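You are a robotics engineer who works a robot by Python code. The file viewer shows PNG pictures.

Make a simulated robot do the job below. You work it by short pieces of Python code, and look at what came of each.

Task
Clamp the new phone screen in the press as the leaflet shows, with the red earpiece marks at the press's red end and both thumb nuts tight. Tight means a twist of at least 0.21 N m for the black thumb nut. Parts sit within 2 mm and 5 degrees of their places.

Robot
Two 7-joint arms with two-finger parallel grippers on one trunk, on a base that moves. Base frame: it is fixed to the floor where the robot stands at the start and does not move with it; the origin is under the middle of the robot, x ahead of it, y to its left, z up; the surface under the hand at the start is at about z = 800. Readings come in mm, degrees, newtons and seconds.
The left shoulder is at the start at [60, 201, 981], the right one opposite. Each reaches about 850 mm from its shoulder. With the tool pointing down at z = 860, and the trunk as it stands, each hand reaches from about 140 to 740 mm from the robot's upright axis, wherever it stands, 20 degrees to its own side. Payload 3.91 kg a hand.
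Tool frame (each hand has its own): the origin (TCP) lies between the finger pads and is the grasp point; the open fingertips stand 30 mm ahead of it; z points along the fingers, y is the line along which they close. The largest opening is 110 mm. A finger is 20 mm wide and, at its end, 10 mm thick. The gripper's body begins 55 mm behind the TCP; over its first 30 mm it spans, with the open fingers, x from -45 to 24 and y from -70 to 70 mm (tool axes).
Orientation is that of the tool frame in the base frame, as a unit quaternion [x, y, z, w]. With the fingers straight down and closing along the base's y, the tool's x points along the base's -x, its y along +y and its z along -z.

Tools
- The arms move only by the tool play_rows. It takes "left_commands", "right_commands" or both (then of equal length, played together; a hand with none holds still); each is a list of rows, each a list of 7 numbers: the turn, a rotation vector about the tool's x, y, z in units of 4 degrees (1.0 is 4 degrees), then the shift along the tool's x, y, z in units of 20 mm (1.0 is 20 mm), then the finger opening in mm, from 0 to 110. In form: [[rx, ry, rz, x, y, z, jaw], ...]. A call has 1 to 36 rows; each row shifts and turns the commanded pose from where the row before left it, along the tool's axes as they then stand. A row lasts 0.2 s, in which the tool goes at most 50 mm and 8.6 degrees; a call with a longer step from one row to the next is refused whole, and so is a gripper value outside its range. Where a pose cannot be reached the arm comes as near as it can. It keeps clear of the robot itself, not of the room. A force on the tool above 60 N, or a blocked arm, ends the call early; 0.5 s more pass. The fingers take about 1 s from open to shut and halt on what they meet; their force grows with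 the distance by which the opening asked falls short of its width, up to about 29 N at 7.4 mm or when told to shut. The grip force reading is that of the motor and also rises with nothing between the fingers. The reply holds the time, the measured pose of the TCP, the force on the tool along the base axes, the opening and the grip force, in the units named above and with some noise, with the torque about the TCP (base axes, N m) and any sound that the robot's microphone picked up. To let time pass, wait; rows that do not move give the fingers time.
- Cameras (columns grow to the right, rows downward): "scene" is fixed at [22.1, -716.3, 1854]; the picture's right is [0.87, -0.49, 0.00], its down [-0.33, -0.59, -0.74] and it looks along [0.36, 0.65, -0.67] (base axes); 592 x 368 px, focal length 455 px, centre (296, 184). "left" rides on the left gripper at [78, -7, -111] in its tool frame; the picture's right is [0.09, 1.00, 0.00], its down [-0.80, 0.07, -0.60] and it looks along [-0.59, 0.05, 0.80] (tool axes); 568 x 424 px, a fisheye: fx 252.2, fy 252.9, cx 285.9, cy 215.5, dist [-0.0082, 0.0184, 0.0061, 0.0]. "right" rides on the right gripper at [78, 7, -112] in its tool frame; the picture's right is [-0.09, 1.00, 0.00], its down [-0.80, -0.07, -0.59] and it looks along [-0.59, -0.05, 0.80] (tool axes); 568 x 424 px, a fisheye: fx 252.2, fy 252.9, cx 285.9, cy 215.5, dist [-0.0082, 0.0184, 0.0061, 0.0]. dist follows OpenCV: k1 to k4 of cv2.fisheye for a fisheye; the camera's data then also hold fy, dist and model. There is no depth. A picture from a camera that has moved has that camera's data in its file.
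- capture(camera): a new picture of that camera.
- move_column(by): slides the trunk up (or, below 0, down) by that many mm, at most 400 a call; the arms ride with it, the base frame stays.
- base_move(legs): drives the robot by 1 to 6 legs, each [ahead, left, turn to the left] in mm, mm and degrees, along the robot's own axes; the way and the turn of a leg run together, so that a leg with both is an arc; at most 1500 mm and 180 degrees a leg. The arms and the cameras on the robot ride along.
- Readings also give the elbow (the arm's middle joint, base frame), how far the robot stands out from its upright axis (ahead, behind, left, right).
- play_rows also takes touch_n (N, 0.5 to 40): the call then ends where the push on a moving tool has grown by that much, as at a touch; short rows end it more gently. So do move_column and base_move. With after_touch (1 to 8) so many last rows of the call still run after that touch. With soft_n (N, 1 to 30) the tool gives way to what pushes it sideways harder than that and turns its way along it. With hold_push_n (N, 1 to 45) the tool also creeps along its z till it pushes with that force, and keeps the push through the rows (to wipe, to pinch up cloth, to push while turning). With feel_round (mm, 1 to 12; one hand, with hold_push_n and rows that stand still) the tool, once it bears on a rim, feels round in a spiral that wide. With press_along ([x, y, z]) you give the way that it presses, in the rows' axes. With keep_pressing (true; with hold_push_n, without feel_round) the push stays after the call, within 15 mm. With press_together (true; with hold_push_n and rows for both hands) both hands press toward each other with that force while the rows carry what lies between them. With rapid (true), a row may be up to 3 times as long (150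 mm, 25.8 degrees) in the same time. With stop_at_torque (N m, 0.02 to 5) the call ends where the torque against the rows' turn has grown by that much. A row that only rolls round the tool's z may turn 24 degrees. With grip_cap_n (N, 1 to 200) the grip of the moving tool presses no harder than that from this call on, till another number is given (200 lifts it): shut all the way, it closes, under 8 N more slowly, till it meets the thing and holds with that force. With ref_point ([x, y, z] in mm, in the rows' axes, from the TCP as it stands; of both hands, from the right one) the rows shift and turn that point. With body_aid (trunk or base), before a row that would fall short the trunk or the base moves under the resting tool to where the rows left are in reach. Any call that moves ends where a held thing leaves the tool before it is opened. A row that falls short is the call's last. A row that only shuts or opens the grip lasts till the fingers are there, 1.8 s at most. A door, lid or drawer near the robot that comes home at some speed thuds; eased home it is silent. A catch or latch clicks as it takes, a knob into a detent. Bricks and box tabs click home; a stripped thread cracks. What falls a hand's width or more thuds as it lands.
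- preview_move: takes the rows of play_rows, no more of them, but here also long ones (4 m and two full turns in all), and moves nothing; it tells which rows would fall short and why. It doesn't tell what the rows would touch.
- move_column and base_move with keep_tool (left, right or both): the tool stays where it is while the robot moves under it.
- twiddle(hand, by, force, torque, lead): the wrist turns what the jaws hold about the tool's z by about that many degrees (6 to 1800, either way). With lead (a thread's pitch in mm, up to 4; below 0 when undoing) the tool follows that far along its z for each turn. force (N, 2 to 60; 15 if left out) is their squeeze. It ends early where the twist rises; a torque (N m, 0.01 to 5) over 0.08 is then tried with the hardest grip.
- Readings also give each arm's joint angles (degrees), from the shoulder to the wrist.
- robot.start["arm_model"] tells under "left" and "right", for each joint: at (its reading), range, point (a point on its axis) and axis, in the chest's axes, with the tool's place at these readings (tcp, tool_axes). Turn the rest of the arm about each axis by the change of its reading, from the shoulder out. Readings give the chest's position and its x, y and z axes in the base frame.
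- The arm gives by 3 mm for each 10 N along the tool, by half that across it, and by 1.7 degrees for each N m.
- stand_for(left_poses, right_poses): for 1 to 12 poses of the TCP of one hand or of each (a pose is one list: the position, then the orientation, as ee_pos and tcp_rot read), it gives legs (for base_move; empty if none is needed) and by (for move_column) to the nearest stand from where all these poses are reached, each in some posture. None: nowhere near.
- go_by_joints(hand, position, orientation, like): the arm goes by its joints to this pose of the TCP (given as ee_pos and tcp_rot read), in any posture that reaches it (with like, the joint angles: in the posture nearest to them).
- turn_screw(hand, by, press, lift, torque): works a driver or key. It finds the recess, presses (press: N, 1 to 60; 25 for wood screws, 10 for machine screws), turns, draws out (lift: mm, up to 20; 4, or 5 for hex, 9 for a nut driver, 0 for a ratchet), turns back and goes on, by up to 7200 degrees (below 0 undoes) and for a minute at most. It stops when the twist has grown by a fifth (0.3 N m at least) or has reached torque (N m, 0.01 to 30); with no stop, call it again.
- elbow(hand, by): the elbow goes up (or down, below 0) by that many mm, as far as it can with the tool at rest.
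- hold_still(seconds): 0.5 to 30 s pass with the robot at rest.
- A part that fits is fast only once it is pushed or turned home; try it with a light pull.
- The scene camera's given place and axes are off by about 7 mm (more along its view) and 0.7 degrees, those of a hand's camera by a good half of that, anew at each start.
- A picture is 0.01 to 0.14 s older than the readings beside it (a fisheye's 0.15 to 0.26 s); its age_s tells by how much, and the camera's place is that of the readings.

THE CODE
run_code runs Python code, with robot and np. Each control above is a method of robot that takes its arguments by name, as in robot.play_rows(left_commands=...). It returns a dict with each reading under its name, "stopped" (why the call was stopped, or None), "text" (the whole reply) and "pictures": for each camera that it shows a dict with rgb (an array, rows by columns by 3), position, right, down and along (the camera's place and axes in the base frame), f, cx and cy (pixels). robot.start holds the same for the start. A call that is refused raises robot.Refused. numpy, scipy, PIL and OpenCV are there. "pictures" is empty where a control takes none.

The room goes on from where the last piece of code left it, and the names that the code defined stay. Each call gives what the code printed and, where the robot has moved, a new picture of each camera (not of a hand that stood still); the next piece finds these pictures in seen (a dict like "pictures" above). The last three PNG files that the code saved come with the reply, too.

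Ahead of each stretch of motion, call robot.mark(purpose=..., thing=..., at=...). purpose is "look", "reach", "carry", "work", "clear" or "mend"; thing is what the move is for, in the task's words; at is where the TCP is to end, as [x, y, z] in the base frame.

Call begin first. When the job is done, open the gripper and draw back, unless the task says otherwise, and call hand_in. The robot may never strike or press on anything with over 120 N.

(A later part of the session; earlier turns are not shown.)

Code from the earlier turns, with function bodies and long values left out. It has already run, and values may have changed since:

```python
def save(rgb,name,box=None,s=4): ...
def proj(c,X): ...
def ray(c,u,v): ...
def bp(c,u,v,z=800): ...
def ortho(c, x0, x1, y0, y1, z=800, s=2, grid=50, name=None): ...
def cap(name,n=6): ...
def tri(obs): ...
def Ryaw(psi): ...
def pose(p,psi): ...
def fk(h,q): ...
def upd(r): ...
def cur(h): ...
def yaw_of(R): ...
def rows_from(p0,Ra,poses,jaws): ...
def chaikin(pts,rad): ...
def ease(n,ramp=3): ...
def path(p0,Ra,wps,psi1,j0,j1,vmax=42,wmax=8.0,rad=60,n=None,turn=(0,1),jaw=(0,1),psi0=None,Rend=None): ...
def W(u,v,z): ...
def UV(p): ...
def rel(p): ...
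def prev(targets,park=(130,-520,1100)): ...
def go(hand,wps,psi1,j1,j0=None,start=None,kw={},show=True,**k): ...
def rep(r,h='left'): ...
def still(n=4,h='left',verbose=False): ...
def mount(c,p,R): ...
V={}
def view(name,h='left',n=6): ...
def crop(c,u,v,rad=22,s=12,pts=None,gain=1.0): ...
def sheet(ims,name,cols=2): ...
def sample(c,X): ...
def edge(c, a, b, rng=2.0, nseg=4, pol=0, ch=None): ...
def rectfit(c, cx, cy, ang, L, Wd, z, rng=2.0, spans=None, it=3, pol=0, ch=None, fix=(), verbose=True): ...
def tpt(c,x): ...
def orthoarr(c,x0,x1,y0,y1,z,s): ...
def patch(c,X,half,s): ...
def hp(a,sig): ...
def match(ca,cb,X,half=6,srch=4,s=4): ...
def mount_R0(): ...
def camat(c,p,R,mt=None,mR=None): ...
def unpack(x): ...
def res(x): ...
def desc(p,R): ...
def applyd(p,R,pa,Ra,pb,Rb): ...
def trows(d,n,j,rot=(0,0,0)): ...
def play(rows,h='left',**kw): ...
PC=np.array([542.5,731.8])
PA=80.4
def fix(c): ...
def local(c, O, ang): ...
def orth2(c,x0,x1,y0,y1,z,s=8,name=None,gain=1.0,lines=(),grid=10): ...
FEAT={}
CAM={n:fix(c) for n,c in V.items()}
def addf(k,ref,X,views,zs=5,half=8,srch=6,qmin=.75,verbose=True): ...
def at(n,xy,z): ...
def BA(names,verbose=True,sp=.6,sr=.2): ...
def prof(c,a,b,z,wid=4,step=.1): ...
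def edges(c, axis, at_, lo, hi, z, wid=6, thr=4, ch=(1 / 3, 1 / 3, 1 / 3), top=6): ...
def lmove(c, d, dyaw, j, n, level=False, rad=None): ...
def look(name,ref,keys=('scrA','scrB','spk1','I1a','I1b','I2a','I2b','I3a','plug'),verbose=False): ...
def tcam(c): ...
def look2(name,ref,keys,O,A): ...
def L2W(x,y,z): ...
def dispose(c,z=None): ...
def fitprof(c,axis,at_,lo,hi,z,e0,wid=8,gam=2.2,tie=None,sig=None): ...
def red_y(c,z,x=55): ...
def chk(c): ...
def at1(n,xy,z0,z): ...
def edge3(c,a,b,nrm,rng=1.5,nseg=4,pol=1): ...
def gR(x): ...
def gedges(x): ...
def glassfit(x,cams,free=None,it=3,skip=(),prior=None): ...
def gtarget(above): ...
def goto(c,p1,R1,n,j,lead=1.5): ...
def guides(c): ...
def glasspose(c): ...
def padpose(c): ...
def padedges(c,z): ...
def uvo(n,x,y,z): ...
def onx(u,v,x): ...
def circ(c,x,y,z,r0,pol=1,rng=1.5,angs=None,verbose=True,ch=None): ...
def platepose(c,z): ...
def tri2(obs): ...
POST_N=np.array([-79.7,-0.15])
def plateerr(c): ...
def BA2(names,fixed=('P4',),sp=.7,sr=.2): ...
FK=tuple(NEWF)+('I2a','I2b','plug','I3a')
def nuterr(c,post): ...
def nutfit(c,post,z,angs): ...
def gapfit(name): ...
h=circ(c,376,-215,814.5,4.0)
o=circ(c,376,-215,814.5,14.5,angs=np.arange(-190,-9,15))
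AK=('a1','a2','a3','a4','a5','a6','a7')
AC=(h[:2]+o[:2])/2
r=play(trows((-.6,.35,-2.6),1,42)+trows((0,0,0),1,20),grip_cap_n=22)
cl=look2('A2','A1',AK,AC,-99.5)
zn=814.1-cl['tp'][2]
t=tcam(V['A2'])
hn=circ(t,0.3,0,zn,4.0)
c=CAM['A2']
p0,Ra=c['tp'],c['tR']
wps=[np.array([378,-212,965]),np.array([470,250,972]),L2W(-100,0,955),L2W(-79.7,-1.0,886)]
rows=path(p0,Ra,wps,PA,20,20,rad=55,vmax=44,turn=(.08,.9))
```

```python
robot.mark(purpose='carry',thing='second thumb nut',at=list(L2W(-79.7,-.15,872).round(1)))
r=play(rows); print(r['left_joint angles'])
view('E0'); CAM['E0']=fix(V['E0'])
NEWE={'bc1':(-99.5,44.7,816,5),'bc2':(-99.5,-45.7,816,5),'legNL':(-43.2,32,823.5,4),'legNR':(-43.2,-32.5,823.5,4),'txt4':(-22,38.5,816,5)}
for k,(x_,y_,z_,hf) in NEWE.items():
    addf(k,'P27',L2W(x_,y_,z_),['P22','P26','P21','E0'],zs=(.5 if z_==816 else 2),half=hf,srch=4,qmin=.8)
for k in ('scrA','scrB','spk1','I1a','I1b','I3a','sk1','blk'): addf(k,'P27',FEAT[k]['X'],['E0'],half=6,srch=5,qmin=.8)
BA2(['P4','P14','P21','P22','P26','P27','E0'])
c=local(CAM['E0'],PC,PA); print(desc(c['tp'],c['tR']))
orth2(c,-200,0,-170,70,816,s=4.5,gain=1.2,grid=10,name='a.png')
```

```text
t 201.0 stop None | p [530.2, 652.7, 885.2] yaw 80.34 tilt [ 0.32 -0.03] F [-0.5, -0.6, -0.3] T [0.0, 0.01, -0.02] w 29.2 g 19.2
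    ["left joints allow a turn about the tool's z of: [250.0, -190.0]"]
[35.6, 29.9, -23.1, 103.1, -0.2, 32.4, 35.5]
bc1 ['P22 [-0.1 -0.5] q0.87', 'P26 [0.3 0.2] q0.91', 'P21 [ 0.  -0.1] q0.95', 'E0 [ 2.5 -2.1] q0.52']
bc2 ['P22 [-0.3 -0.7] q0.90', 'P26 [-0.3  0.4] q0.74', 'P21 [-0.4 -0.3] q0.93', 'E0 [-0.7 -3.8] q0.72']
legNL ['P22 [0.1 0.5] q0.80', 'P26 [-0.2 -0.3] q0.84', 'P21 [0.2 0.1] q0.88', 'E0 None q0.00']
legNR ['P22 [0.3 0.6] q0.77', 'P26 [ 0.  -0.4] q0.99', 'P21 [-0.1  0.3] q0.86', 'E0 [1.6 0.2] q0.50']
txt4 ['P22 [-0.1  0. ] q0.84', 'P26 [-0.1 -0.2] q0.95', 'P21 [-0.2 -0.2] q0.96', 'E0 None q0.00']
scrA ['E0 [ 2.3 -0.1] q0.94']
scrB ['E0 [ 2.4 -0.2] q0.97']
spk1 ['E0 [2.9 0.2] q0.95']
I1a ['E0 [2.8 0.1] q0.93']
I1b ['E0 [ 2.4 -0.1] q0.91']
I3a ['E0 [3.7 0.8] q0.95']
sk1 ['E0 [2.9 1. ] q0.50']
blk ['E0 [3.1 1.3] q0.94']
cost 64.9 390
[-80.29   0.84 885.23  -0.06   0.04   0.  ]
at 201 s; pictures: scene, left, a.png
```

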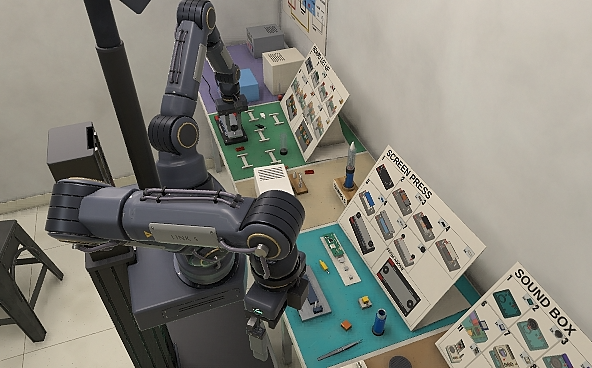

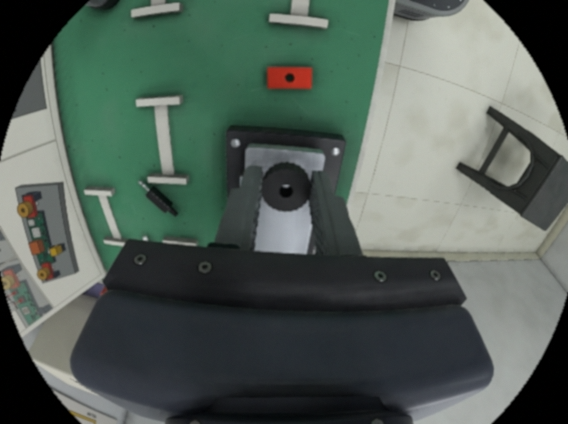

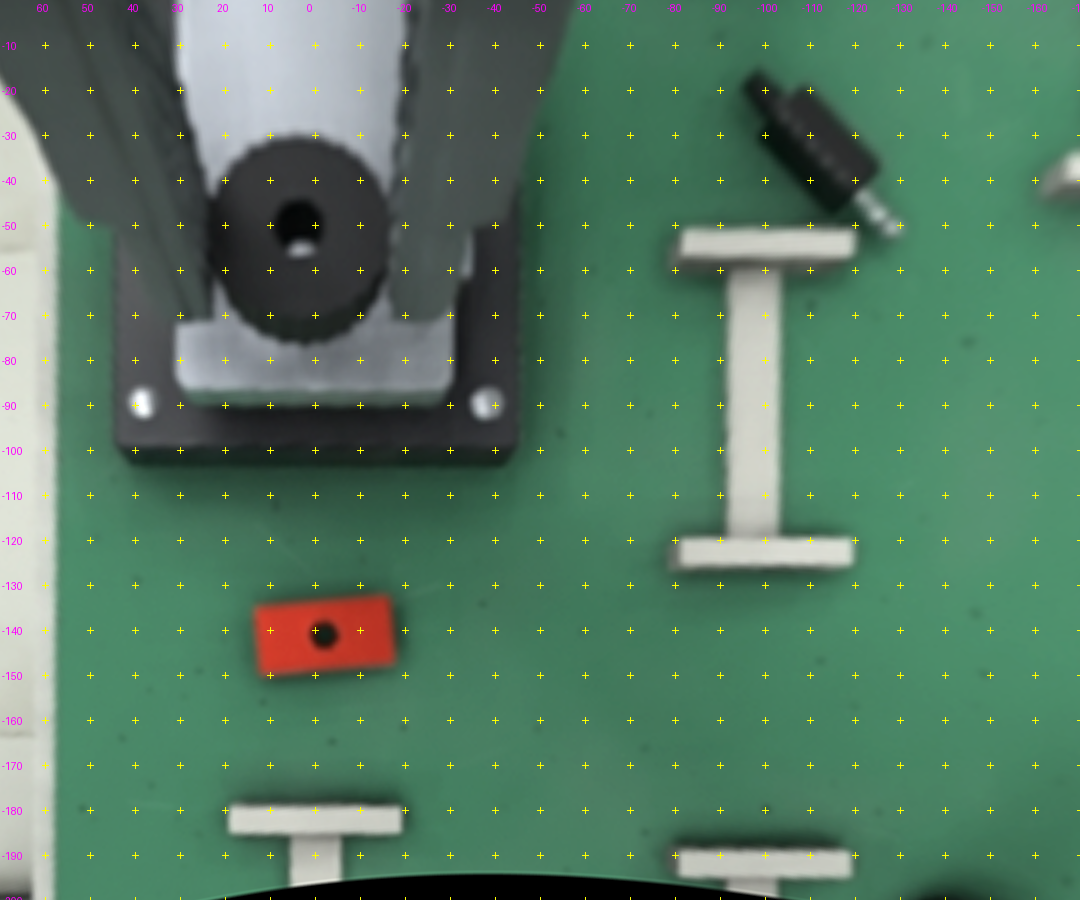

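```python
print('plate end',edges(c,0,15,-99,-89,832.4,8),edges(c,0,-15,-99,-89,832.4,8),'sides',edges(c,1,-88,-32,-24,832.4,4,top=1),edges(c,1,-88,24,32,832.4,4,top=1))
for k,(x_,y_,z_) in {'rb':(-141,-1.7,808),'Ie':(-122.5,-83,808),'If':(-122.5,-118,808),'Ig':(-182,17,808),'Ih':(-182,-18,808)}.items():
    uv=proj(c,np.array([x_,y_,816.])); FEAT[k]=dict(X=bp(CAM['E0'],*uv,z_),z0=z_,zs=2,obs={'E0':uv})
EK=('scrA','scrB','spk1','I1a','I1b','I3a','blk','rb','Ie','If','Ig','Ih')
NUT={'xy':np.array([0.35,0.0]),'zb':33.0}
e,b=nuterr(c,POST_N)
r=play(trows((-e[0],e[1]*.85,4.0),3,20),touch_n=3)
c=look('E1','E0',EK); e,b=nuterr(c,POST_N)
```

```text
plate end [(-96.1, 27), (-93.15, 33)] [(-96.25, 24), (-93.35, 25), (-91.35, -5)] sides [(-28.6, 52)] [(27.55, -54)]
nut bottom [-79.94   0.81 852.23] err [ 0.24 -0.96]
t 201.9 stop None | p [530.2, 653.0, 881.8] yaw 80.34 tilt [0.25 0.06] F [0.1, 0.4, 0.4] T [0.01, 0.03, 0.01] w 29.2 g 19.8
    ["left joints allow a turn about the tool's z of: [250.0, -190.0]"]
E1 12 pts cost 3.9 corr [-0.62  0.68  0.73  0.07  0.23 -0.02]
local pose [-80.63  -0.07 882.33  -0.08   0.01   0.03]
nut bottom [-80.3   -0.08 849.33] err [ 0.6  -0.07]
at 202 s; pictures: scene, left
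```

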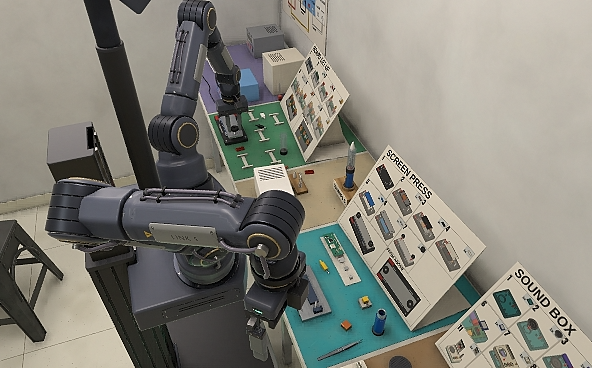

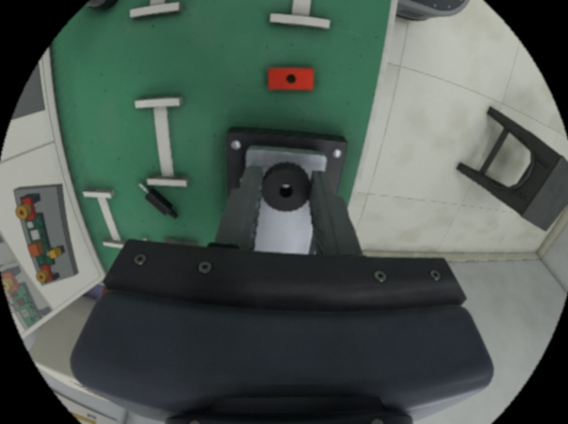

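```python
r=play(trows((-.7,0,1),1,20)+trows((0,0,8),5,20)+trows((0,0,6),6,20),touch_n=3.5)
c=look('E2','E1',EK); e,b=nuterr(c,POST_N)
t=tcam(V['E2'])
print(circ(t,0,0,zn,14.6,angs=np.arange(-45,46,10),verbose=False).round(2))
for z in (-24,-25,-26,-27): print('post',z,circ(t,0.3,0,z,3.1,pol=-1,angs=np.arange(-60,61,15),rng=1.5,verbose=False).round(2))
sheet([crop(t,*proj(t,np.array([0,0,zn-4.])),rad=52,s=9,gain=1.8)],'b.png',cols=1)
```

```text
t 204.3 stop stopped in row 9 (left hand): the force on the tool changed by as much as was asked; the commanded pose now lies on the row's line, as far along as the tool got | p [529.4, 653.6, 872.0] yaw 80.34 tilt [0.25 0.06] F [-1.3, -0.8, 0.8] T [-0.02, 0.03, -0.06] w 29.2 g 19.6
    ["left joints allow a turn about the tool's z of: [250.0, -190.0]", "stopped in row 9 (left hand): the force on the tool changed by as much as was asked; the commanded pose now lies on the row's line, as far along as the tool got"]
E2 12 pts cost 3.8 corr [-0.37  0.16 -0.91  0.06  0.22 -0.01]
local pose [-79.52  -0.19 870.53  -0.07   0.02   0.04]
nut bottom [-79.19  -0.2  837.53] err [-0.51  0.05]
[ 0.02 -0.01 14.45]
post -24 [0.32 0.09 2.21]
post -25 [0.88 0.15 2.24]
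post -26 [1.45 0.2  2.26]
post -27 [1.98 0.27 2.31]
at 204 s; pictures: scene, left, b.png
```

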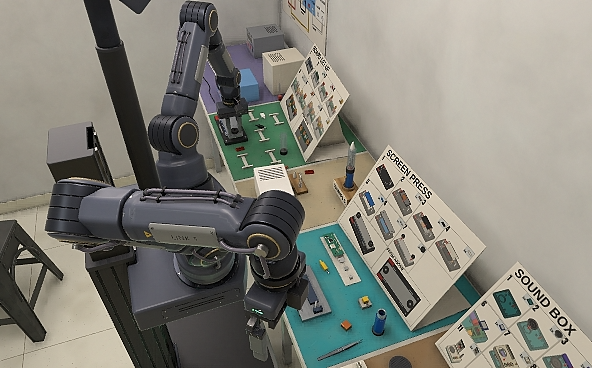

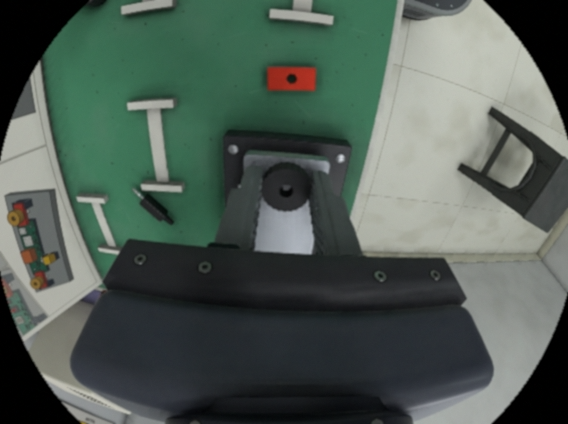

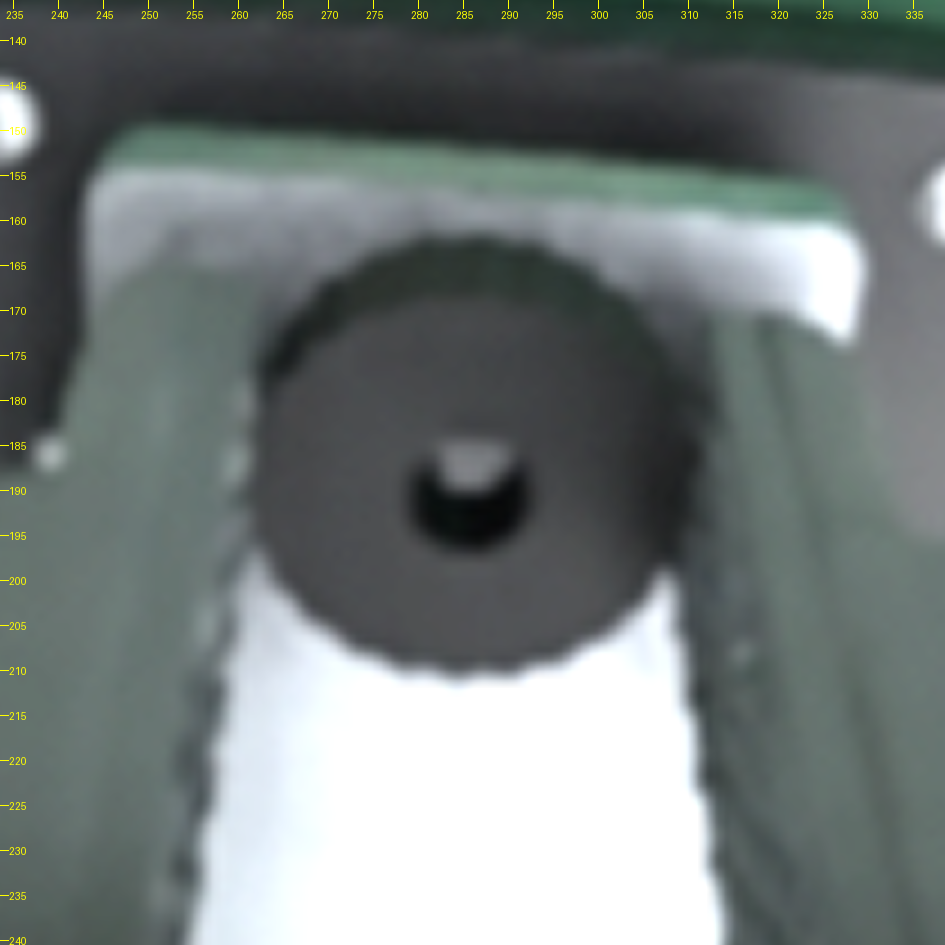

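```python
robot.mark(purpose='work',thing='second thumb nut',at=list(L2W(-79.7,-.15,865).round(1)))
r=upd(robot.twiddle(hand='left',by=1080,force=12,torque=0.08,lead=1.5)); rep(r); print(r['left_joint angles'])
view('E3'); CAM['E3']=fix(V['E3']); t=tcam(V['E3'])
sheet([crop(t,*proj(t,np.array([0,0,zn-4.])),rad=52,s=9,gain=1.5)],'b.png',cols=1)
```

```text
t 265.5 stop None | p [530.3, 652.5, 868.0] yaw -100.55 tilt [ 0.19 -0.59] F [0.0, 0.9, -0.1] T [0.0, 0.01, -0.01] w 45.1 g 0.0
    ['fingers rolled: 1080.0', 'strokes: 7']
[63.7, 31.7, 13.2, 101.8, -33.0, 35.8, -119.3]
at 266 s; pictures: scene, left, b.png
```

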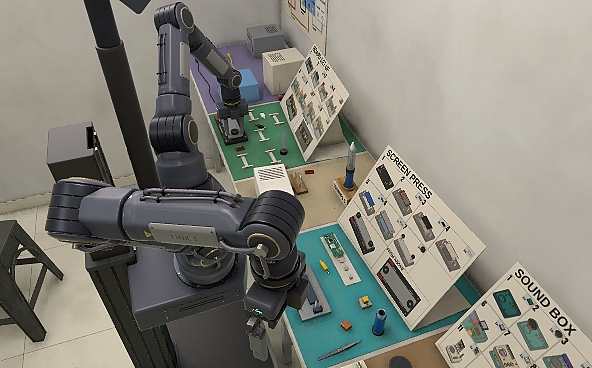

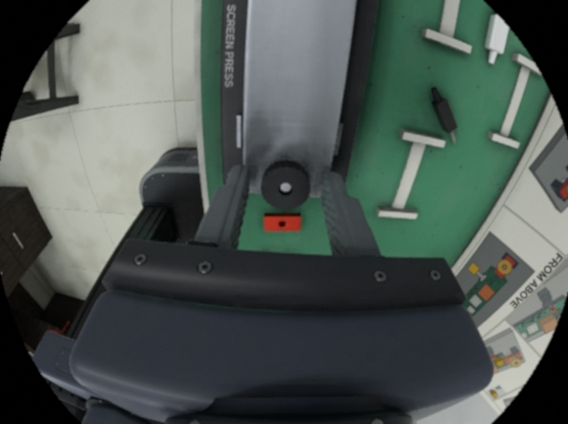

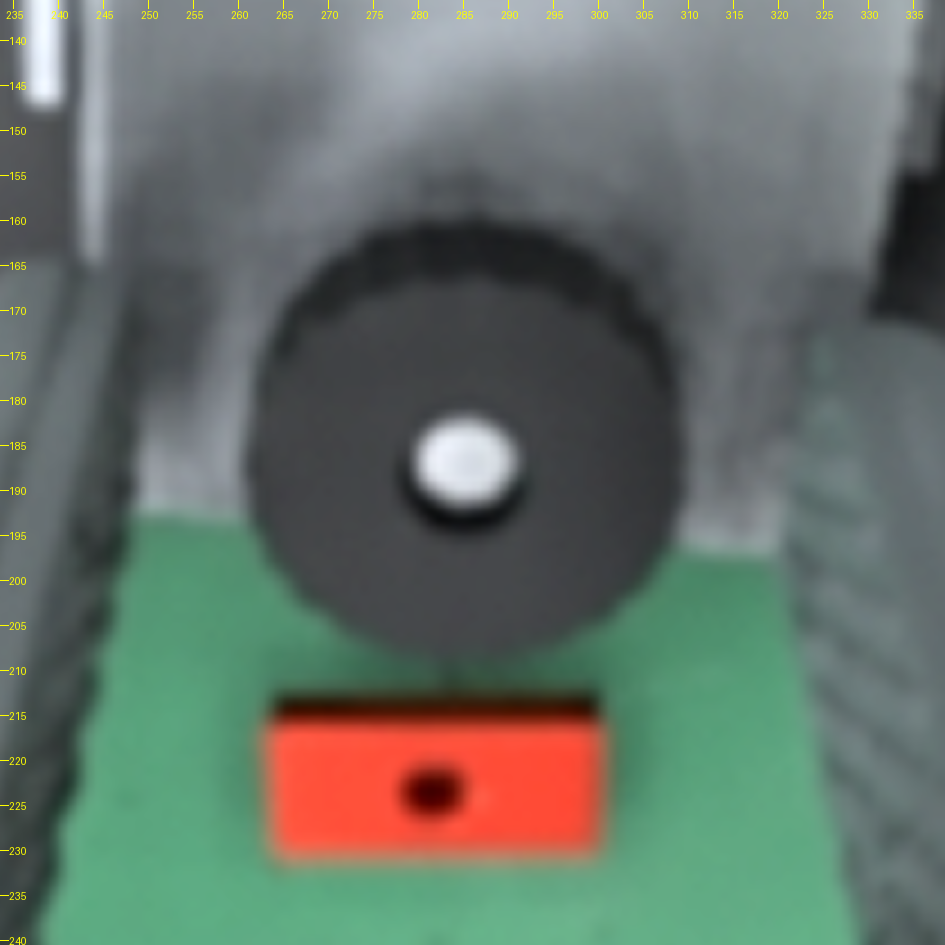

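```python
for k in ('txt1','txt2','txt3','txt4','legNL','legNR','sk1','sk2','blk','I1a','I1b','I2a','I2b','I3a','spk1'): addf(k,'P27' if 'P27' in FEAT[k]['obs'] else 'P21',FEAT[k]['X'],['E3'],half=5,srch=5,qmin=.8,verbose=False)
print([k for k in FEAT if 'E3' in FEAT[k]['obs']])
BA2(['P4','P14','P21','P22','P26','P27','F0','E0','E3'])
c=local(CAM['E3'],PC,PA); print(desc(c['tp'],c['tR']))
for z in (832,833): print(z,[round(edges(c,1,xx,24,31,z,8,top=1)[0][0]-edges(c,1,xx,-32,-25,z,8,top=1)[0][0],2) for xx in (-35,-15,5,20)],edges(c,0,19,-98,-90,z,4,top=1),edges(c,0,-20,-98,-90,z,4,top=1))
for z in (846,847,848,849): print('nut',z,circ(c,-79.7,-.15,z,14.5,angs=np.arange(105,256,10),verbose=False).round(2),circ(c,-79.7,-.15,z,4,angs=np.arange(120,241,15),verbose=False).round(2))
for z in (844,845,846,847): print('post',z,circ(c,-79.7,-.15,z,3.1,pol=-1,angs=np.arange(90,271,15),verbose=False).round(2),circ(c,-79.7,-.15,z,3.1,pol=-1,verbose=False).round(2))
```

```text
['spk1', 'I1a', 'I1b', 'I2a', 'I2b', 'I3a', 'txt1', 'txt2', 'txt3', 'sk1', 'sk2', 'blk', 'legNL', 'legNR', 'txt4']
cost 93.9 468
[-80.77  -0.55 867.56 179.     0.19  -0.58]
832 [56.4, 56.35, 56.35, 56.35] [(-94.45, 13)] [(-94.7, 15)]
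833 [56.0, 56.0, 55.95, 55.95] [(-93.8, 13)] [(-94.05, 16)]
nut 846 [-81.13  -0.24  14.95] [-81.04  -0.15   4.33]
nut 847 [-80.53  -0.2   14.84] [-80.41  -0.12   4.32]
nut 848 [-79.91  -0.16  14.74] [-79.83  -0.09   4.28]
nut 849 [-79.33  -0.11  14.61] [-79.23  -0.03   4.25]
post 844 [-81.06  -0.18   3.23] [-81.03  -0.19   3.24]
post 845 [-80.45  -0.15   3.22] [-80.43  -0.15   3.22]
post 846 [-79.85  -0.11   3.2 ] [-79.85  -0.11   3.19]
post 847 [-79.29  -0.06   3.16] [-79.26  -0.07   3.18]
at 266 s; pictures: none, as the robot has not moved
```

```python
r=upd(robot.twiddle(hand='left',by=180,force=12,torque=0.05,lead=1.25)); rep(r); print(r['left_joint angles'])
view('E4'); CAM['E4']=fix(V['E4'])
E3K=tuple(k for k in FEAT if 'E3' in FEAT[k]['obs'])
c=look('E4','E3',E3K)
def nutcheck(c):
    print('plate widths',[round(edges(c,1,xx,24,31,833,8,top=1)[0][0]-edges(c,1,xx,-32,-25,833,8,top=1)[0][0],2) for xx in (-35,-15,5,20)],edges(c,0,19,-98,-90,833,4,top=1),edges(c,0,-20,-98,-90,833,4,top=1))
    for z in (847,848): print('nut',z,circ(c,-79.7,-.15,z,14.5,angs=np.arange(105,256,10),verbose=False).round(2),circ(c,-79.7,-.15,z,4,angs=np.arange(120,241,15),verbose=False).round(2))
    print('post',circ(c,-79.7,-.15,846.25,3.1,pol=-1,verbose=False).round(2))
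nutcheck(c)
```

```text
t 282.9 stop None | p [529.7, 655.0, 868.0] yaw -100.39 tilt [ 0.41 -0.85] F [-0.7, -0.4, -0.9] T [0.0, 0.0, 0.02] w 45.1 g 0.0
    ['fingers rolled: 180.0', 'strokes: 2']
[63.5, 31.7, 12.7, 101.6, -32.2, 35.8, -120.0]
E4 15 pts cost 12.8 corr [-1.3  -0.95 -1.19  0.   -0.14 -0.08]
local pose [-79.96   0.17 867.52 179.13   0.28  -0.83]
plate widths [56.1, 56.05, 56.05, 55.95] [(-93.6, 14)] [(-93.9, 16)]
nut 847 [-80.82  -0.24  14.5 ] [-80.23  -0.21   4.4 ]
nut 848 [-80.19  -0.2   14.39] [-79.65  -0.18   4.34]
post [-79.74  -0.22   3.25]
at 283 s; pictures: scene
```

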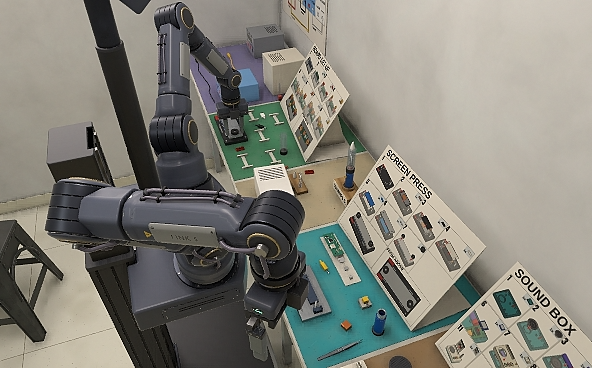

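```python
c=CAM['E4']; p0,Ra=c['tp'],c['tR']
wps=[L2W(-79.9,0,902),L2W(80.0,-1,902),L2W(80.0,-1,869)]
rows=path(p0,Ra,wps,PA,45,45,rad=22,vmax=25,turn=(.08,.92),wmax=8.4); print(len(rows)); print(robot.preview_move(left_commands=rows)['text'])
robot.mark(purpose='reach',thing='thumb nut at the red end',at=list(L2W(80.3,-1,868).round(1)))
r=play(rows)
c=look('F4','F2',FK)
for z in (848,849,850): print('nut',z,circ(c,80.3,-1,z,14.5,angs=np.arange(-75,76,10),verbose=False).round(2),circ(c,80.3,-1,z,4,angs=np.arange(-60,61,15),verbose=False).round(2))
print('post',circ(c,80,-1,846.25,3.1,pol=-1,angs=np.arange(-90,91,15),verbose=False).round(2))
print('plate widths',[round(edges(c,1,xx,24,31,833,8,top=1)[0][0]-edges(c,1,xx,-32,-25,833,8,top=1)[0][0],2) for xx in (35,15,-5,-20)])
```

```text
29
every row is in reach
t 289.0 stop None | p [559.6, 810.4, 869.3] yaw 80.59 tilt [ 0.22 -0.26] F [0.0, -0.2, -1.0] T [-0.01, 0.02, 0.0] w 45.1 g 0.1
    ["left joints allow a turn about the tool's z of: [220.0, -170.0]"]
F4 15 pts cost 13.6 corr [-1.3   0.45 -0.02  0.1  -0.11 -0.03]
local pose [ 80.47  -0.94 869.84   0.16   0.31  -0.38]
nut 848 [80.75 -0.9  14.64] [80.81 -0.92  3.89]
nut 849 [80.17 -0.95 14.52] [80.24 -0.97  3.83]
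nut 850 [79.6  -1.01 14.4 ] [79.59 -1.03  3.85]
post [79.73 -0.93  3.1 ]
plate widths [56.05, 55.9, 55.75, 55.75]
at 289 s; pictures: scene, left
```

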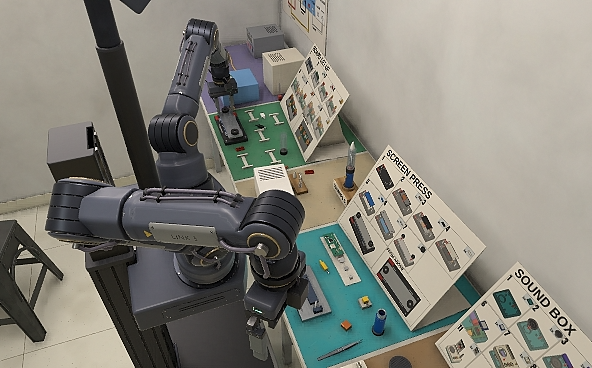

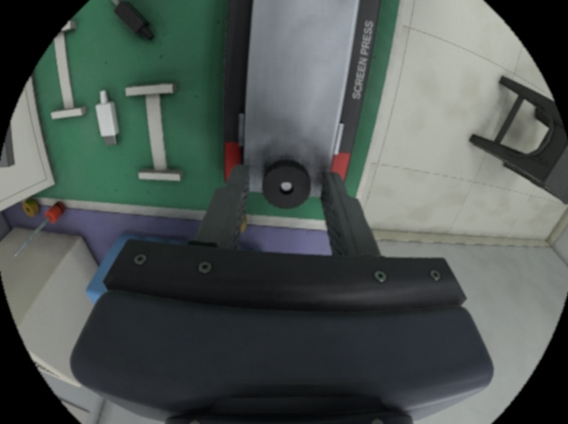

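```python
robot.mark(purpose='work',thing='thumb nut at the red end',at=list(L2W(80.3,-1,867).round(1)))
r=upd(robot.twiddle(hand='left',by=1080,force=12,torque=0.10,lead=1.25)); rep(r); print(r['left_joint angles']); print({k:v for k,v in r.items() if not k.startswith(('left','right','chest','text','pictures'))})
view('F5'); CAM['F5']=fix(V['F5']); t=tcam(V['F5'])
sheet([crop(t,*proj(t,np.array([0,0,zn-4.])),rad=52,s=9,gain=1.5)],'b.png',cols=1)
```

```text
t 344.6 stop the twist at the wrist rose to the torque asked for | p [559.1, 810.6, 867.2] yaw 48.67 tilt [0.06 0.15] F [-0.4, -0.3, -0.4] T [0.01, 0.0, -0.01] w 44.9 g 0.1
    ['fingers rolled: 744.0', 'strokes: 7', 'stopped: the twist at the wrist rose to the torque asked for']
[53.8, 45.9, -17.8, 65.3, 5.4, 52.1, -8.9]
{'stopped': 'the twist at the wrist rose to the torque asked for', 'clock': 344.6, 'trunk travel left (down, up)': [-556.0, 34.0], 'robot x, y, heading': [148.5, 176.5, -9.3], 'stands out': [360.0, 287.0, 747.0, 577.0], 'fingers rolled': 744.0, 'strokes': 7}
at 345 s; pictures: scene, left, b.png
```

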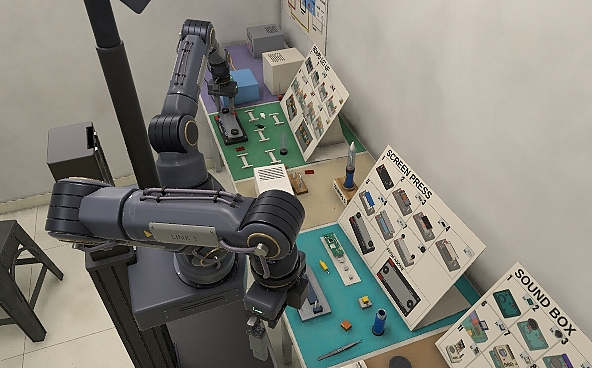

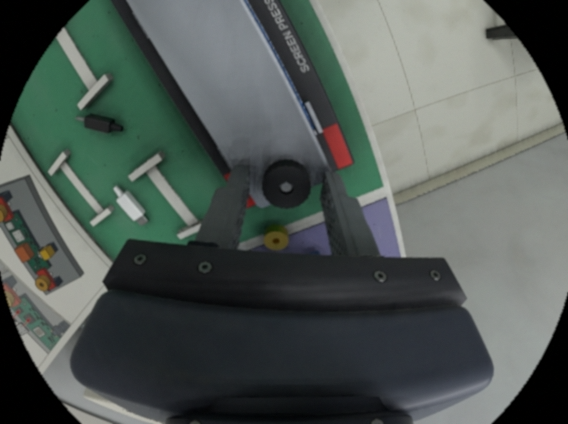

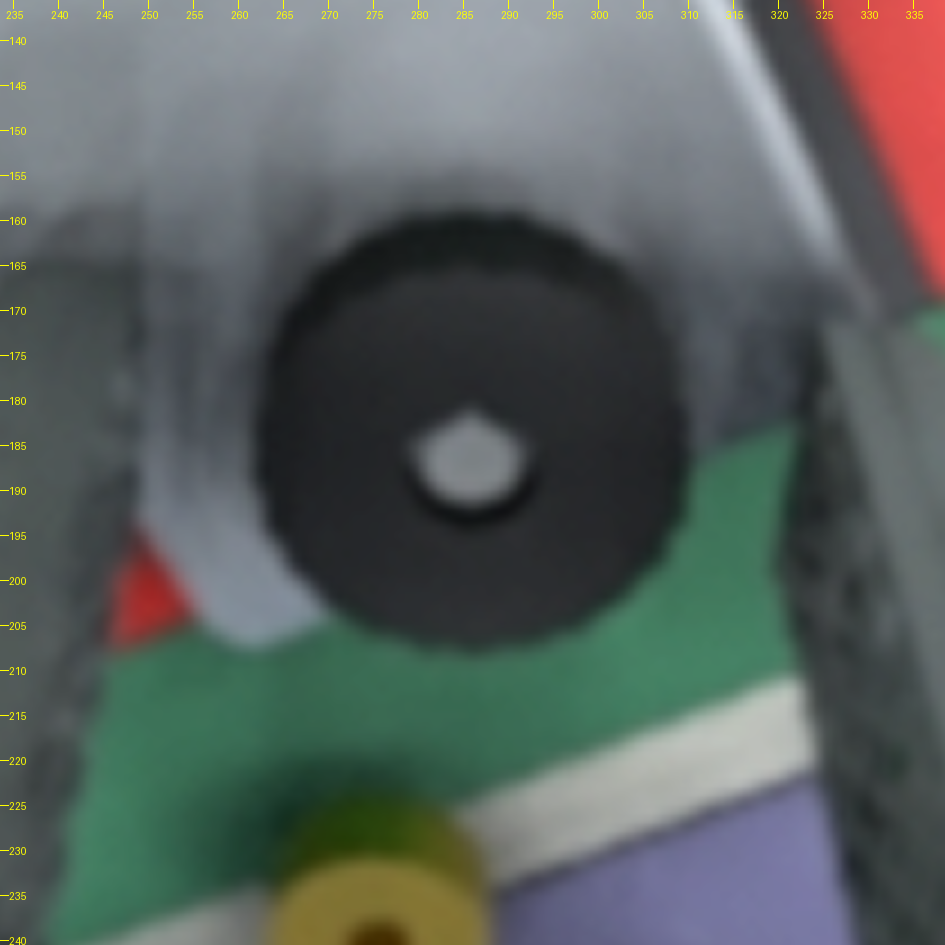

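```python
c=look('F5','F4',FK)
print('plate widths',[round(edges(c,1,xx,24,31,833,8,top=1)[0][0]-edges(c,1,xx,-32,-25,833,8,top=1)[0][0],2) for xx in (35,15,-5,-15)])
c=CAM['F5']; p0,Ra=c['tp'],c['tR']
wps=[np.r_[p0[:2],902],L2W(-79.7,-.15,902),L2W(-79.7,-.15,867)]
rows=path(p0,Ra,wps,PA,45,45,rad=22,vmax=25,turn=(.12,.88)); print(len(rows))
robot.mark(purpose='reach',thing='second thumb nut',at=list(L2W(-79.7,-.15,867).round(1)))
r=play(rows)
c=look('E5','E2',EK)
print('nut',circ(c,-79.7,-.15,847.8,14.5,angs=np.arange(-75,76,10),verbose=False).round(2),'post',circ(c,-79.7,-.15,846.25,3.1,pol=-1,angs=np.arange(-90,91,15),verbose=False).round(2))
print('axis at nut',c['tp']+c['tR'].apply([0,0,25]))
```

```text
F5 12 pts cost 20.6 corr [-0.25 -0.61 -0.34  0.22  0.26 -0.  ]
local pose [ 80.53  -2.02 868.31 -31.73  -0.29   0.15]
plate widths [56.2, 56.1, 56.05, 56.05]
12
t 347.3 stop None | p [528.9, 652.4, 867.0] yaw 80.51 tilt [0.25 0.06] F [0.2, 0.8, -0.2] T [0.01, 0.03, -0.01] w 44.9 g 0.1
    ["left joints allow a turn about the tool's z of: [250.0, -190.0]"]
E5 12 pts cost 5.8 corr [-0.37  0.7   1.15 -0.13  0.14  0.05]
local pose [-80.29   0.16 868.74   0.16   0.13   0.21]
nut [-79.94  -0.26  14.45] post [-80.03  -0.19   3.22]
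axis at nut [-80.379   0.099 843.744]
at 347 s; pictures: scene, left
```

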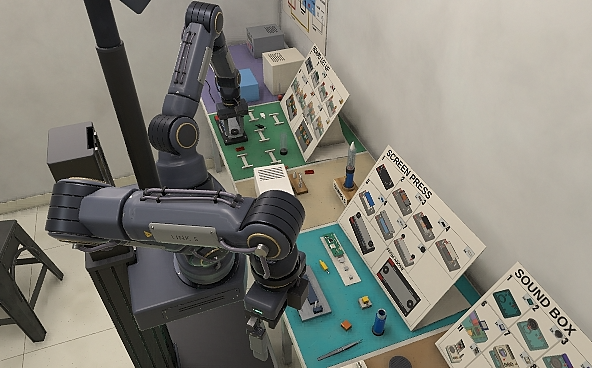

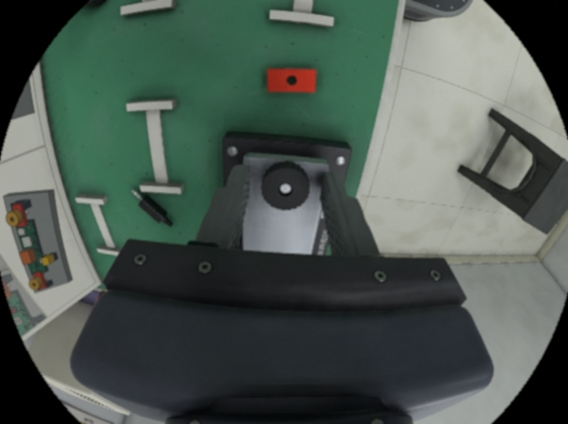

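```python
robot.mark(purpose='work',thing='second thumb nut',at=list(L2W(-79.7,-.15,867).round(1)))
r=upd(robot.twiddle(hand='left',by=540,force=15,torque=0.30,lead=1.25)); rep(r); print(r['left_joint angles'])
view('E6'); CAM['E6']=fix(V['E6']); t=tcam(V['E6'])
sheet([crop(t,*proj(t,np.array([0,0,zn-4.])),rad=52,s=9,gain=1.5)],'b.png',cols=1)
```

```text
t 363.4 stop the twist at the wrist rose to the torque asked for | p [529.7, 653.5, 864.6] yaw -120.25 tilt [-0.14 -0.21] F [0.8, -0.4, 0.7] T [-0.04, -0.02, 0.02] w 44.9 g 0.0
    ['fingers rolled: 190.0', 'strokes: 3', 'stopped: the twist at the wrist rose to the torque asked for']
[68.6, 32.6, 19.5, 102.2, -38.9, 36.6, -134.6]
at 363 s; pictures: scene, left, b.png
```

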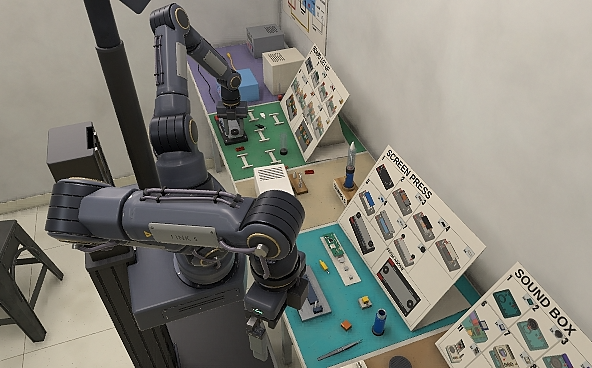

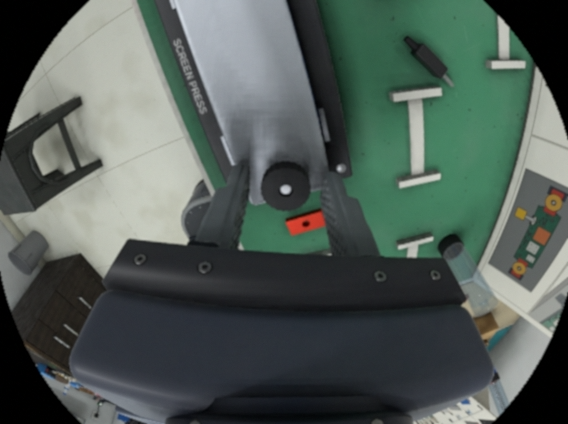

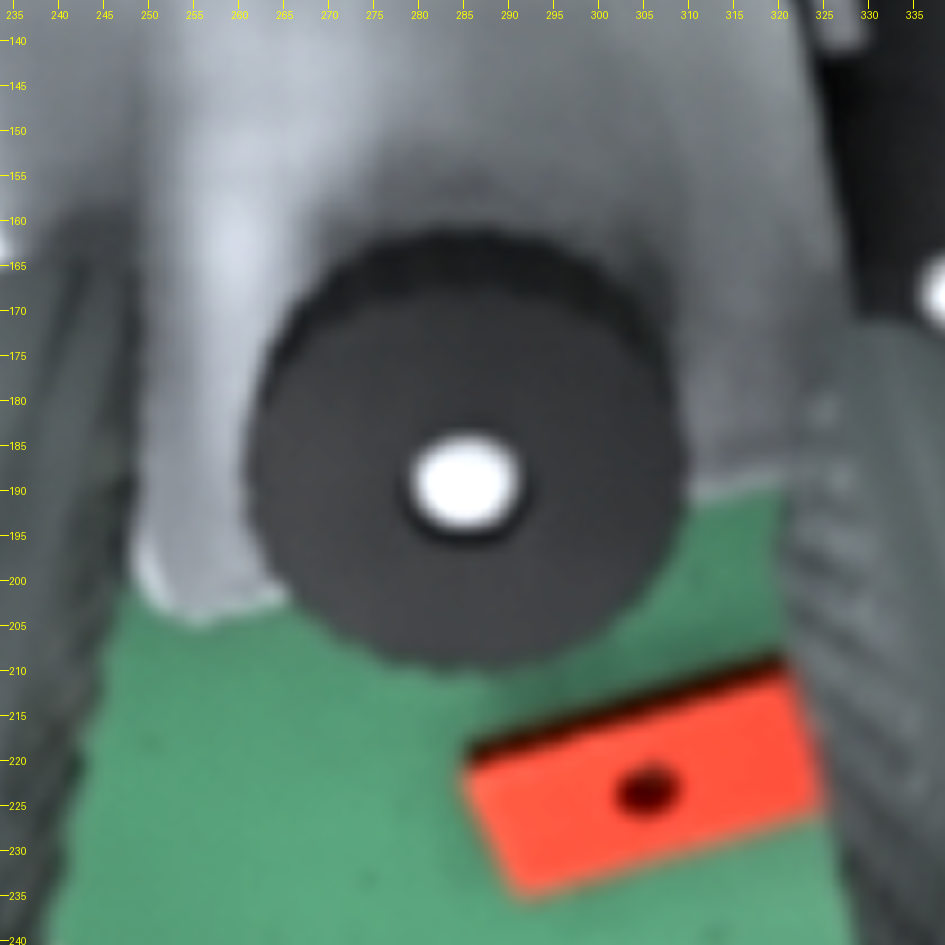

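```python
c=look('E6','E4',E3K)
c=CAM['E6']; p0,Ra=c['tp'],c['tR']
wps=[np.r_[p0[:2],901],L2W(80,-1.2,901),L2W(80,-1.2,865.5)]
rows=path(p0,Ra,wps,-30,45,45,rad=22,vmax=25,turn=(.08,.92),wmax=8.4); print(len(rows)); print(robot.preview_move(left_commands=rows)['text'])
robot.mark(purpose='reach',thing='thumb nut at the red end',at=list(L2W(80.3,-1,866).round(1)))
r=play(rows)
view('F6'); CAM['F6']=fix(V['F6']); t=tcam(V['F6'])
print(desc(local(CAM['F6'],PC,PA)['tp'],local(CAM['F6'],PC,PA)['tR']))
for z in (-18,-19,-20,-21): print('nut',z,circ(t,0,0,z,14.6,angs=np.arange(-75,76,10),rng=2.5,verbose=False).round(2))
sheet([crop(t,*proj(t,np.array([0,0,zn-4.])),rad=62,s=8,gain=1.5)],'b.png',cols=1)
```

```text
E6 7 pts cost 5.4 corr [-0.51 -1.03  0.21  0.06  0.1   0.01]
local pose [-80.98  -0.32 865.56 159.35  -0.03  -0.21]
16
every row is in reach
t 367.0 stop None | p [559.3, 813.1, 865.5] yaw -30.13 tilt [ 0.02 -0.36] F [-0.3, -0.2, 0.5] T [-0.02, -0.02, 0.0] w 44.9 g 0.0
    ["left joints allow a turn about the tool's z of: [110.0, -280.0]"]
[  82.96   -3.01  865.5  -110.53    0.02   -0.36]
nut -18 [-1.43 -1.65 14.4 ]
nut -19 [-0.88 -1.6  14.53]
nut -20 [-0.28 -1.55 14.63]
nut -21 [ 0.33 -1.51 14.73]
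at 367 s; pictures: scene, left, b.png
```

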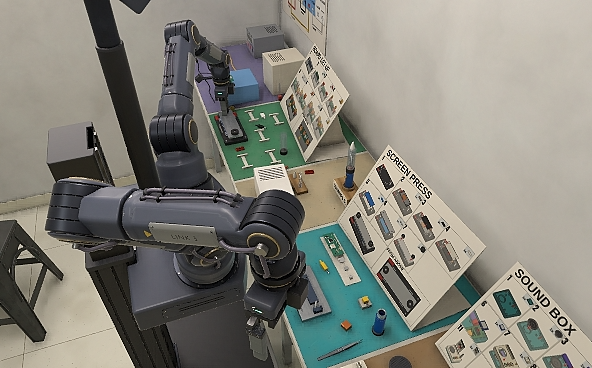

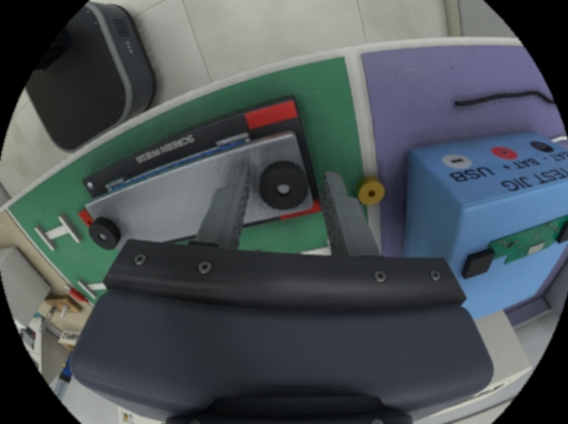

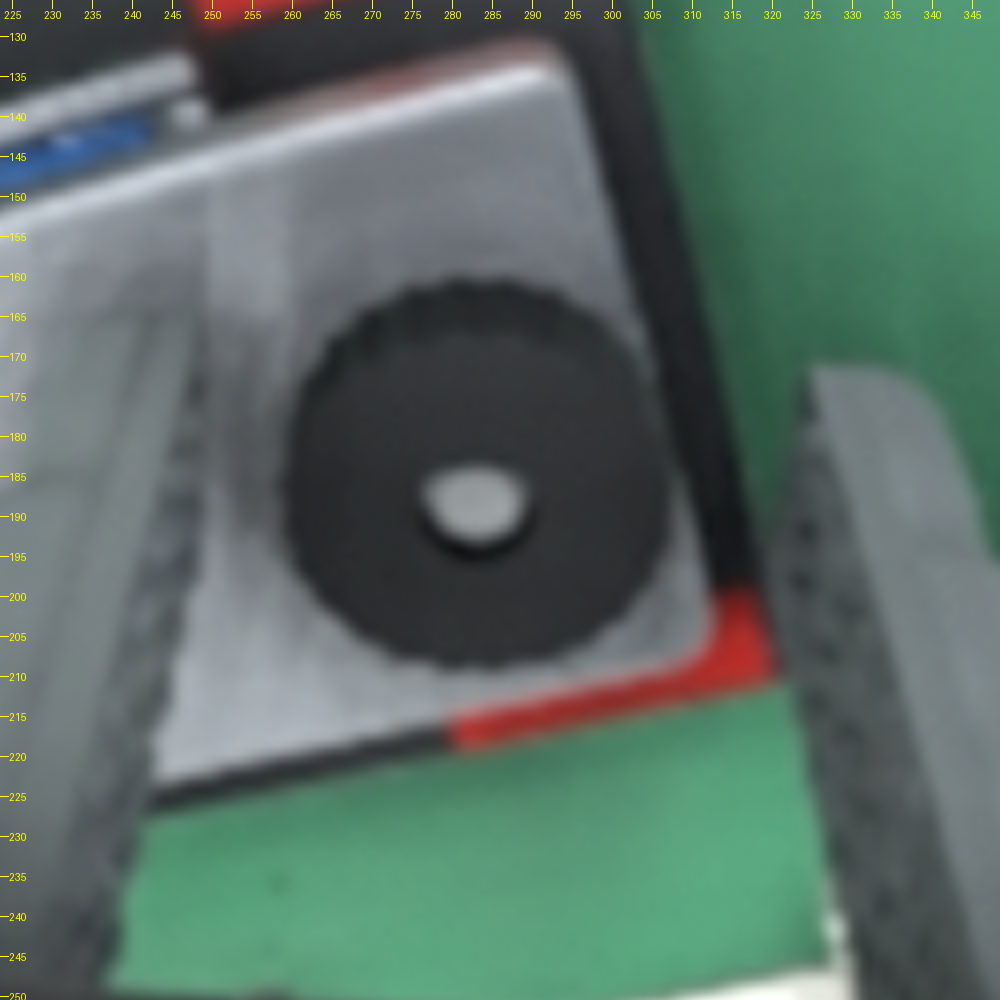

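```python
robot.mark(purpose='work',thing='thumb nut at the red end',at=[float(v) for v in L2W(80.3,-1,866).round(1)])
r=play(trows((0.7,-1.5,0),2,45))
rep(r)
r=upd(robot.twiddle(hand='left',by=270,force=15,torque=0.30,lead=1.25)); rep(r)
print(r['text'])
```

```text
t 367.7 stop None | p [557.3, 811.2, 865.6] yaw -30.27 tilt [ 0.02 -0.36] F [-0.6, 0.3, 0.7] T [0.0, 0.0, -0.02] w 44.9 g 0.1
    ["left joints allow a turn about the tool's z of: [110.0, -280.0]"]
t 367.7 stop None | p [557.3, 811.2, 865.6] yaw -30.27 tilt [ 0.02 -0.36] F [-0.6, 0.3, 0.7] T [0.0, 0.0, -0.02] w 44.9 g 0.1
    ["left joints allow a turn about the tool's z of: [110.0, -280.0]"]
t 394.6 stop the twist at the wrist rose to the torque asked for | p [557.8, 809.8, 867.0] yaw -22.26 tilt [ 0.07 -0.25] F [-0.3, 0.7, -0.4] T [-0.01, 0.02, -0.02] w 45.8 g 0.0
    ['fingers rolled: 171.0', 'strokes: 4', 'stopped: the twist at the wrist rose to the torque asked for']
clock: 394.6
left_ee_pos: [557.8, 809.8, 867.0]
left_tcp_rot: [0.193, 0.981, -0.001, 0.002]
left_contact_force: [-0.3, 0.7, -0.4]
left_mean force: [0.39, 0.21, -0.11]
left_torque: [-0.01, 0.02, -0.02]
left_gripper_width: 45.8
left_grasp_force: 0.0
left_joint angles: [63.8, 44.7, 0.7, 65.8, -11.5, 52.0, -70.5]
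left_elbow: [393.7, 630.0, 1266.6]
right_ee_pos: [193.2, -356.1, 1229.3]
right_tcp_rot: [0.457, 0.89, 0.002, -0.001]
right_contact_force: [0.5, 0.1, -0.2]
right_mean force: [0.0, -0.08, -0.16]
right_torque: [0.0, -0.01, -0.02]
right_gripper_width: 110.1
right_grasp_force: 0.0
right_joint angles: [-12.6, -31.8, -39.9, 90.2, -38.7, 102.2, 7.9]
right_elbow: [-16.1, -135.3, 1370.2]
trunk travel left (down, up): [-556.0, 34.0]
robot x, y, heading: [148.5, 176.4, -9.3]
stands out: [351.0, 287.0, 752.0, 577.0]
chest position: [150.1, 178.3, 1113.1]
chest axes: [[0.9866, -0.1631, -0.0005], [0.1631, 0.9866, -0.0006], [0.0005, 0.0005, 1.0]]
fingers rolled: 171.0
strokes: 4
stopped: the twist at the wrist rose to the torque asked for
at 395 s; pictures: scene, left
```

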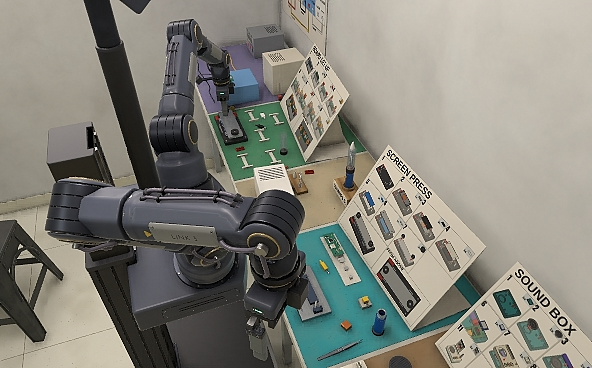

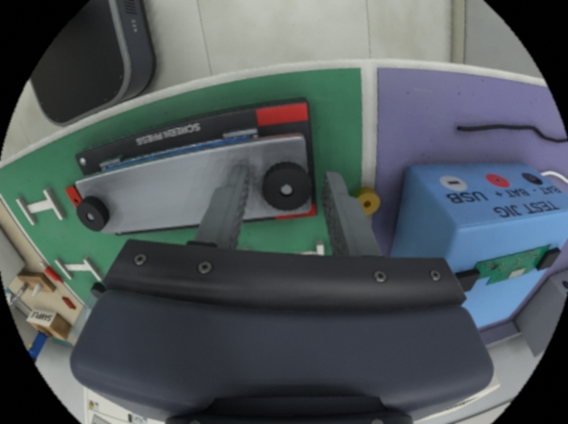

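```python
from PIL import Image
im=Image.fromarray(seen['left']['rgb']).crop((40,70,400,270)).resize((1440,800),Image.LANCZOS); im.save('zoom_final0.png')
print(cur('left'))
```

```text
(array([557.8, 809.8, 867. ]), Rotation.from_matrix(array([[-0.925,  0.379,  0.004],
                            [ 0.379,  0.925, -0.003],
                            [-0.004, -0.001, -1.   ]])))
at 395 s; pictures: zoom_final0.png
```

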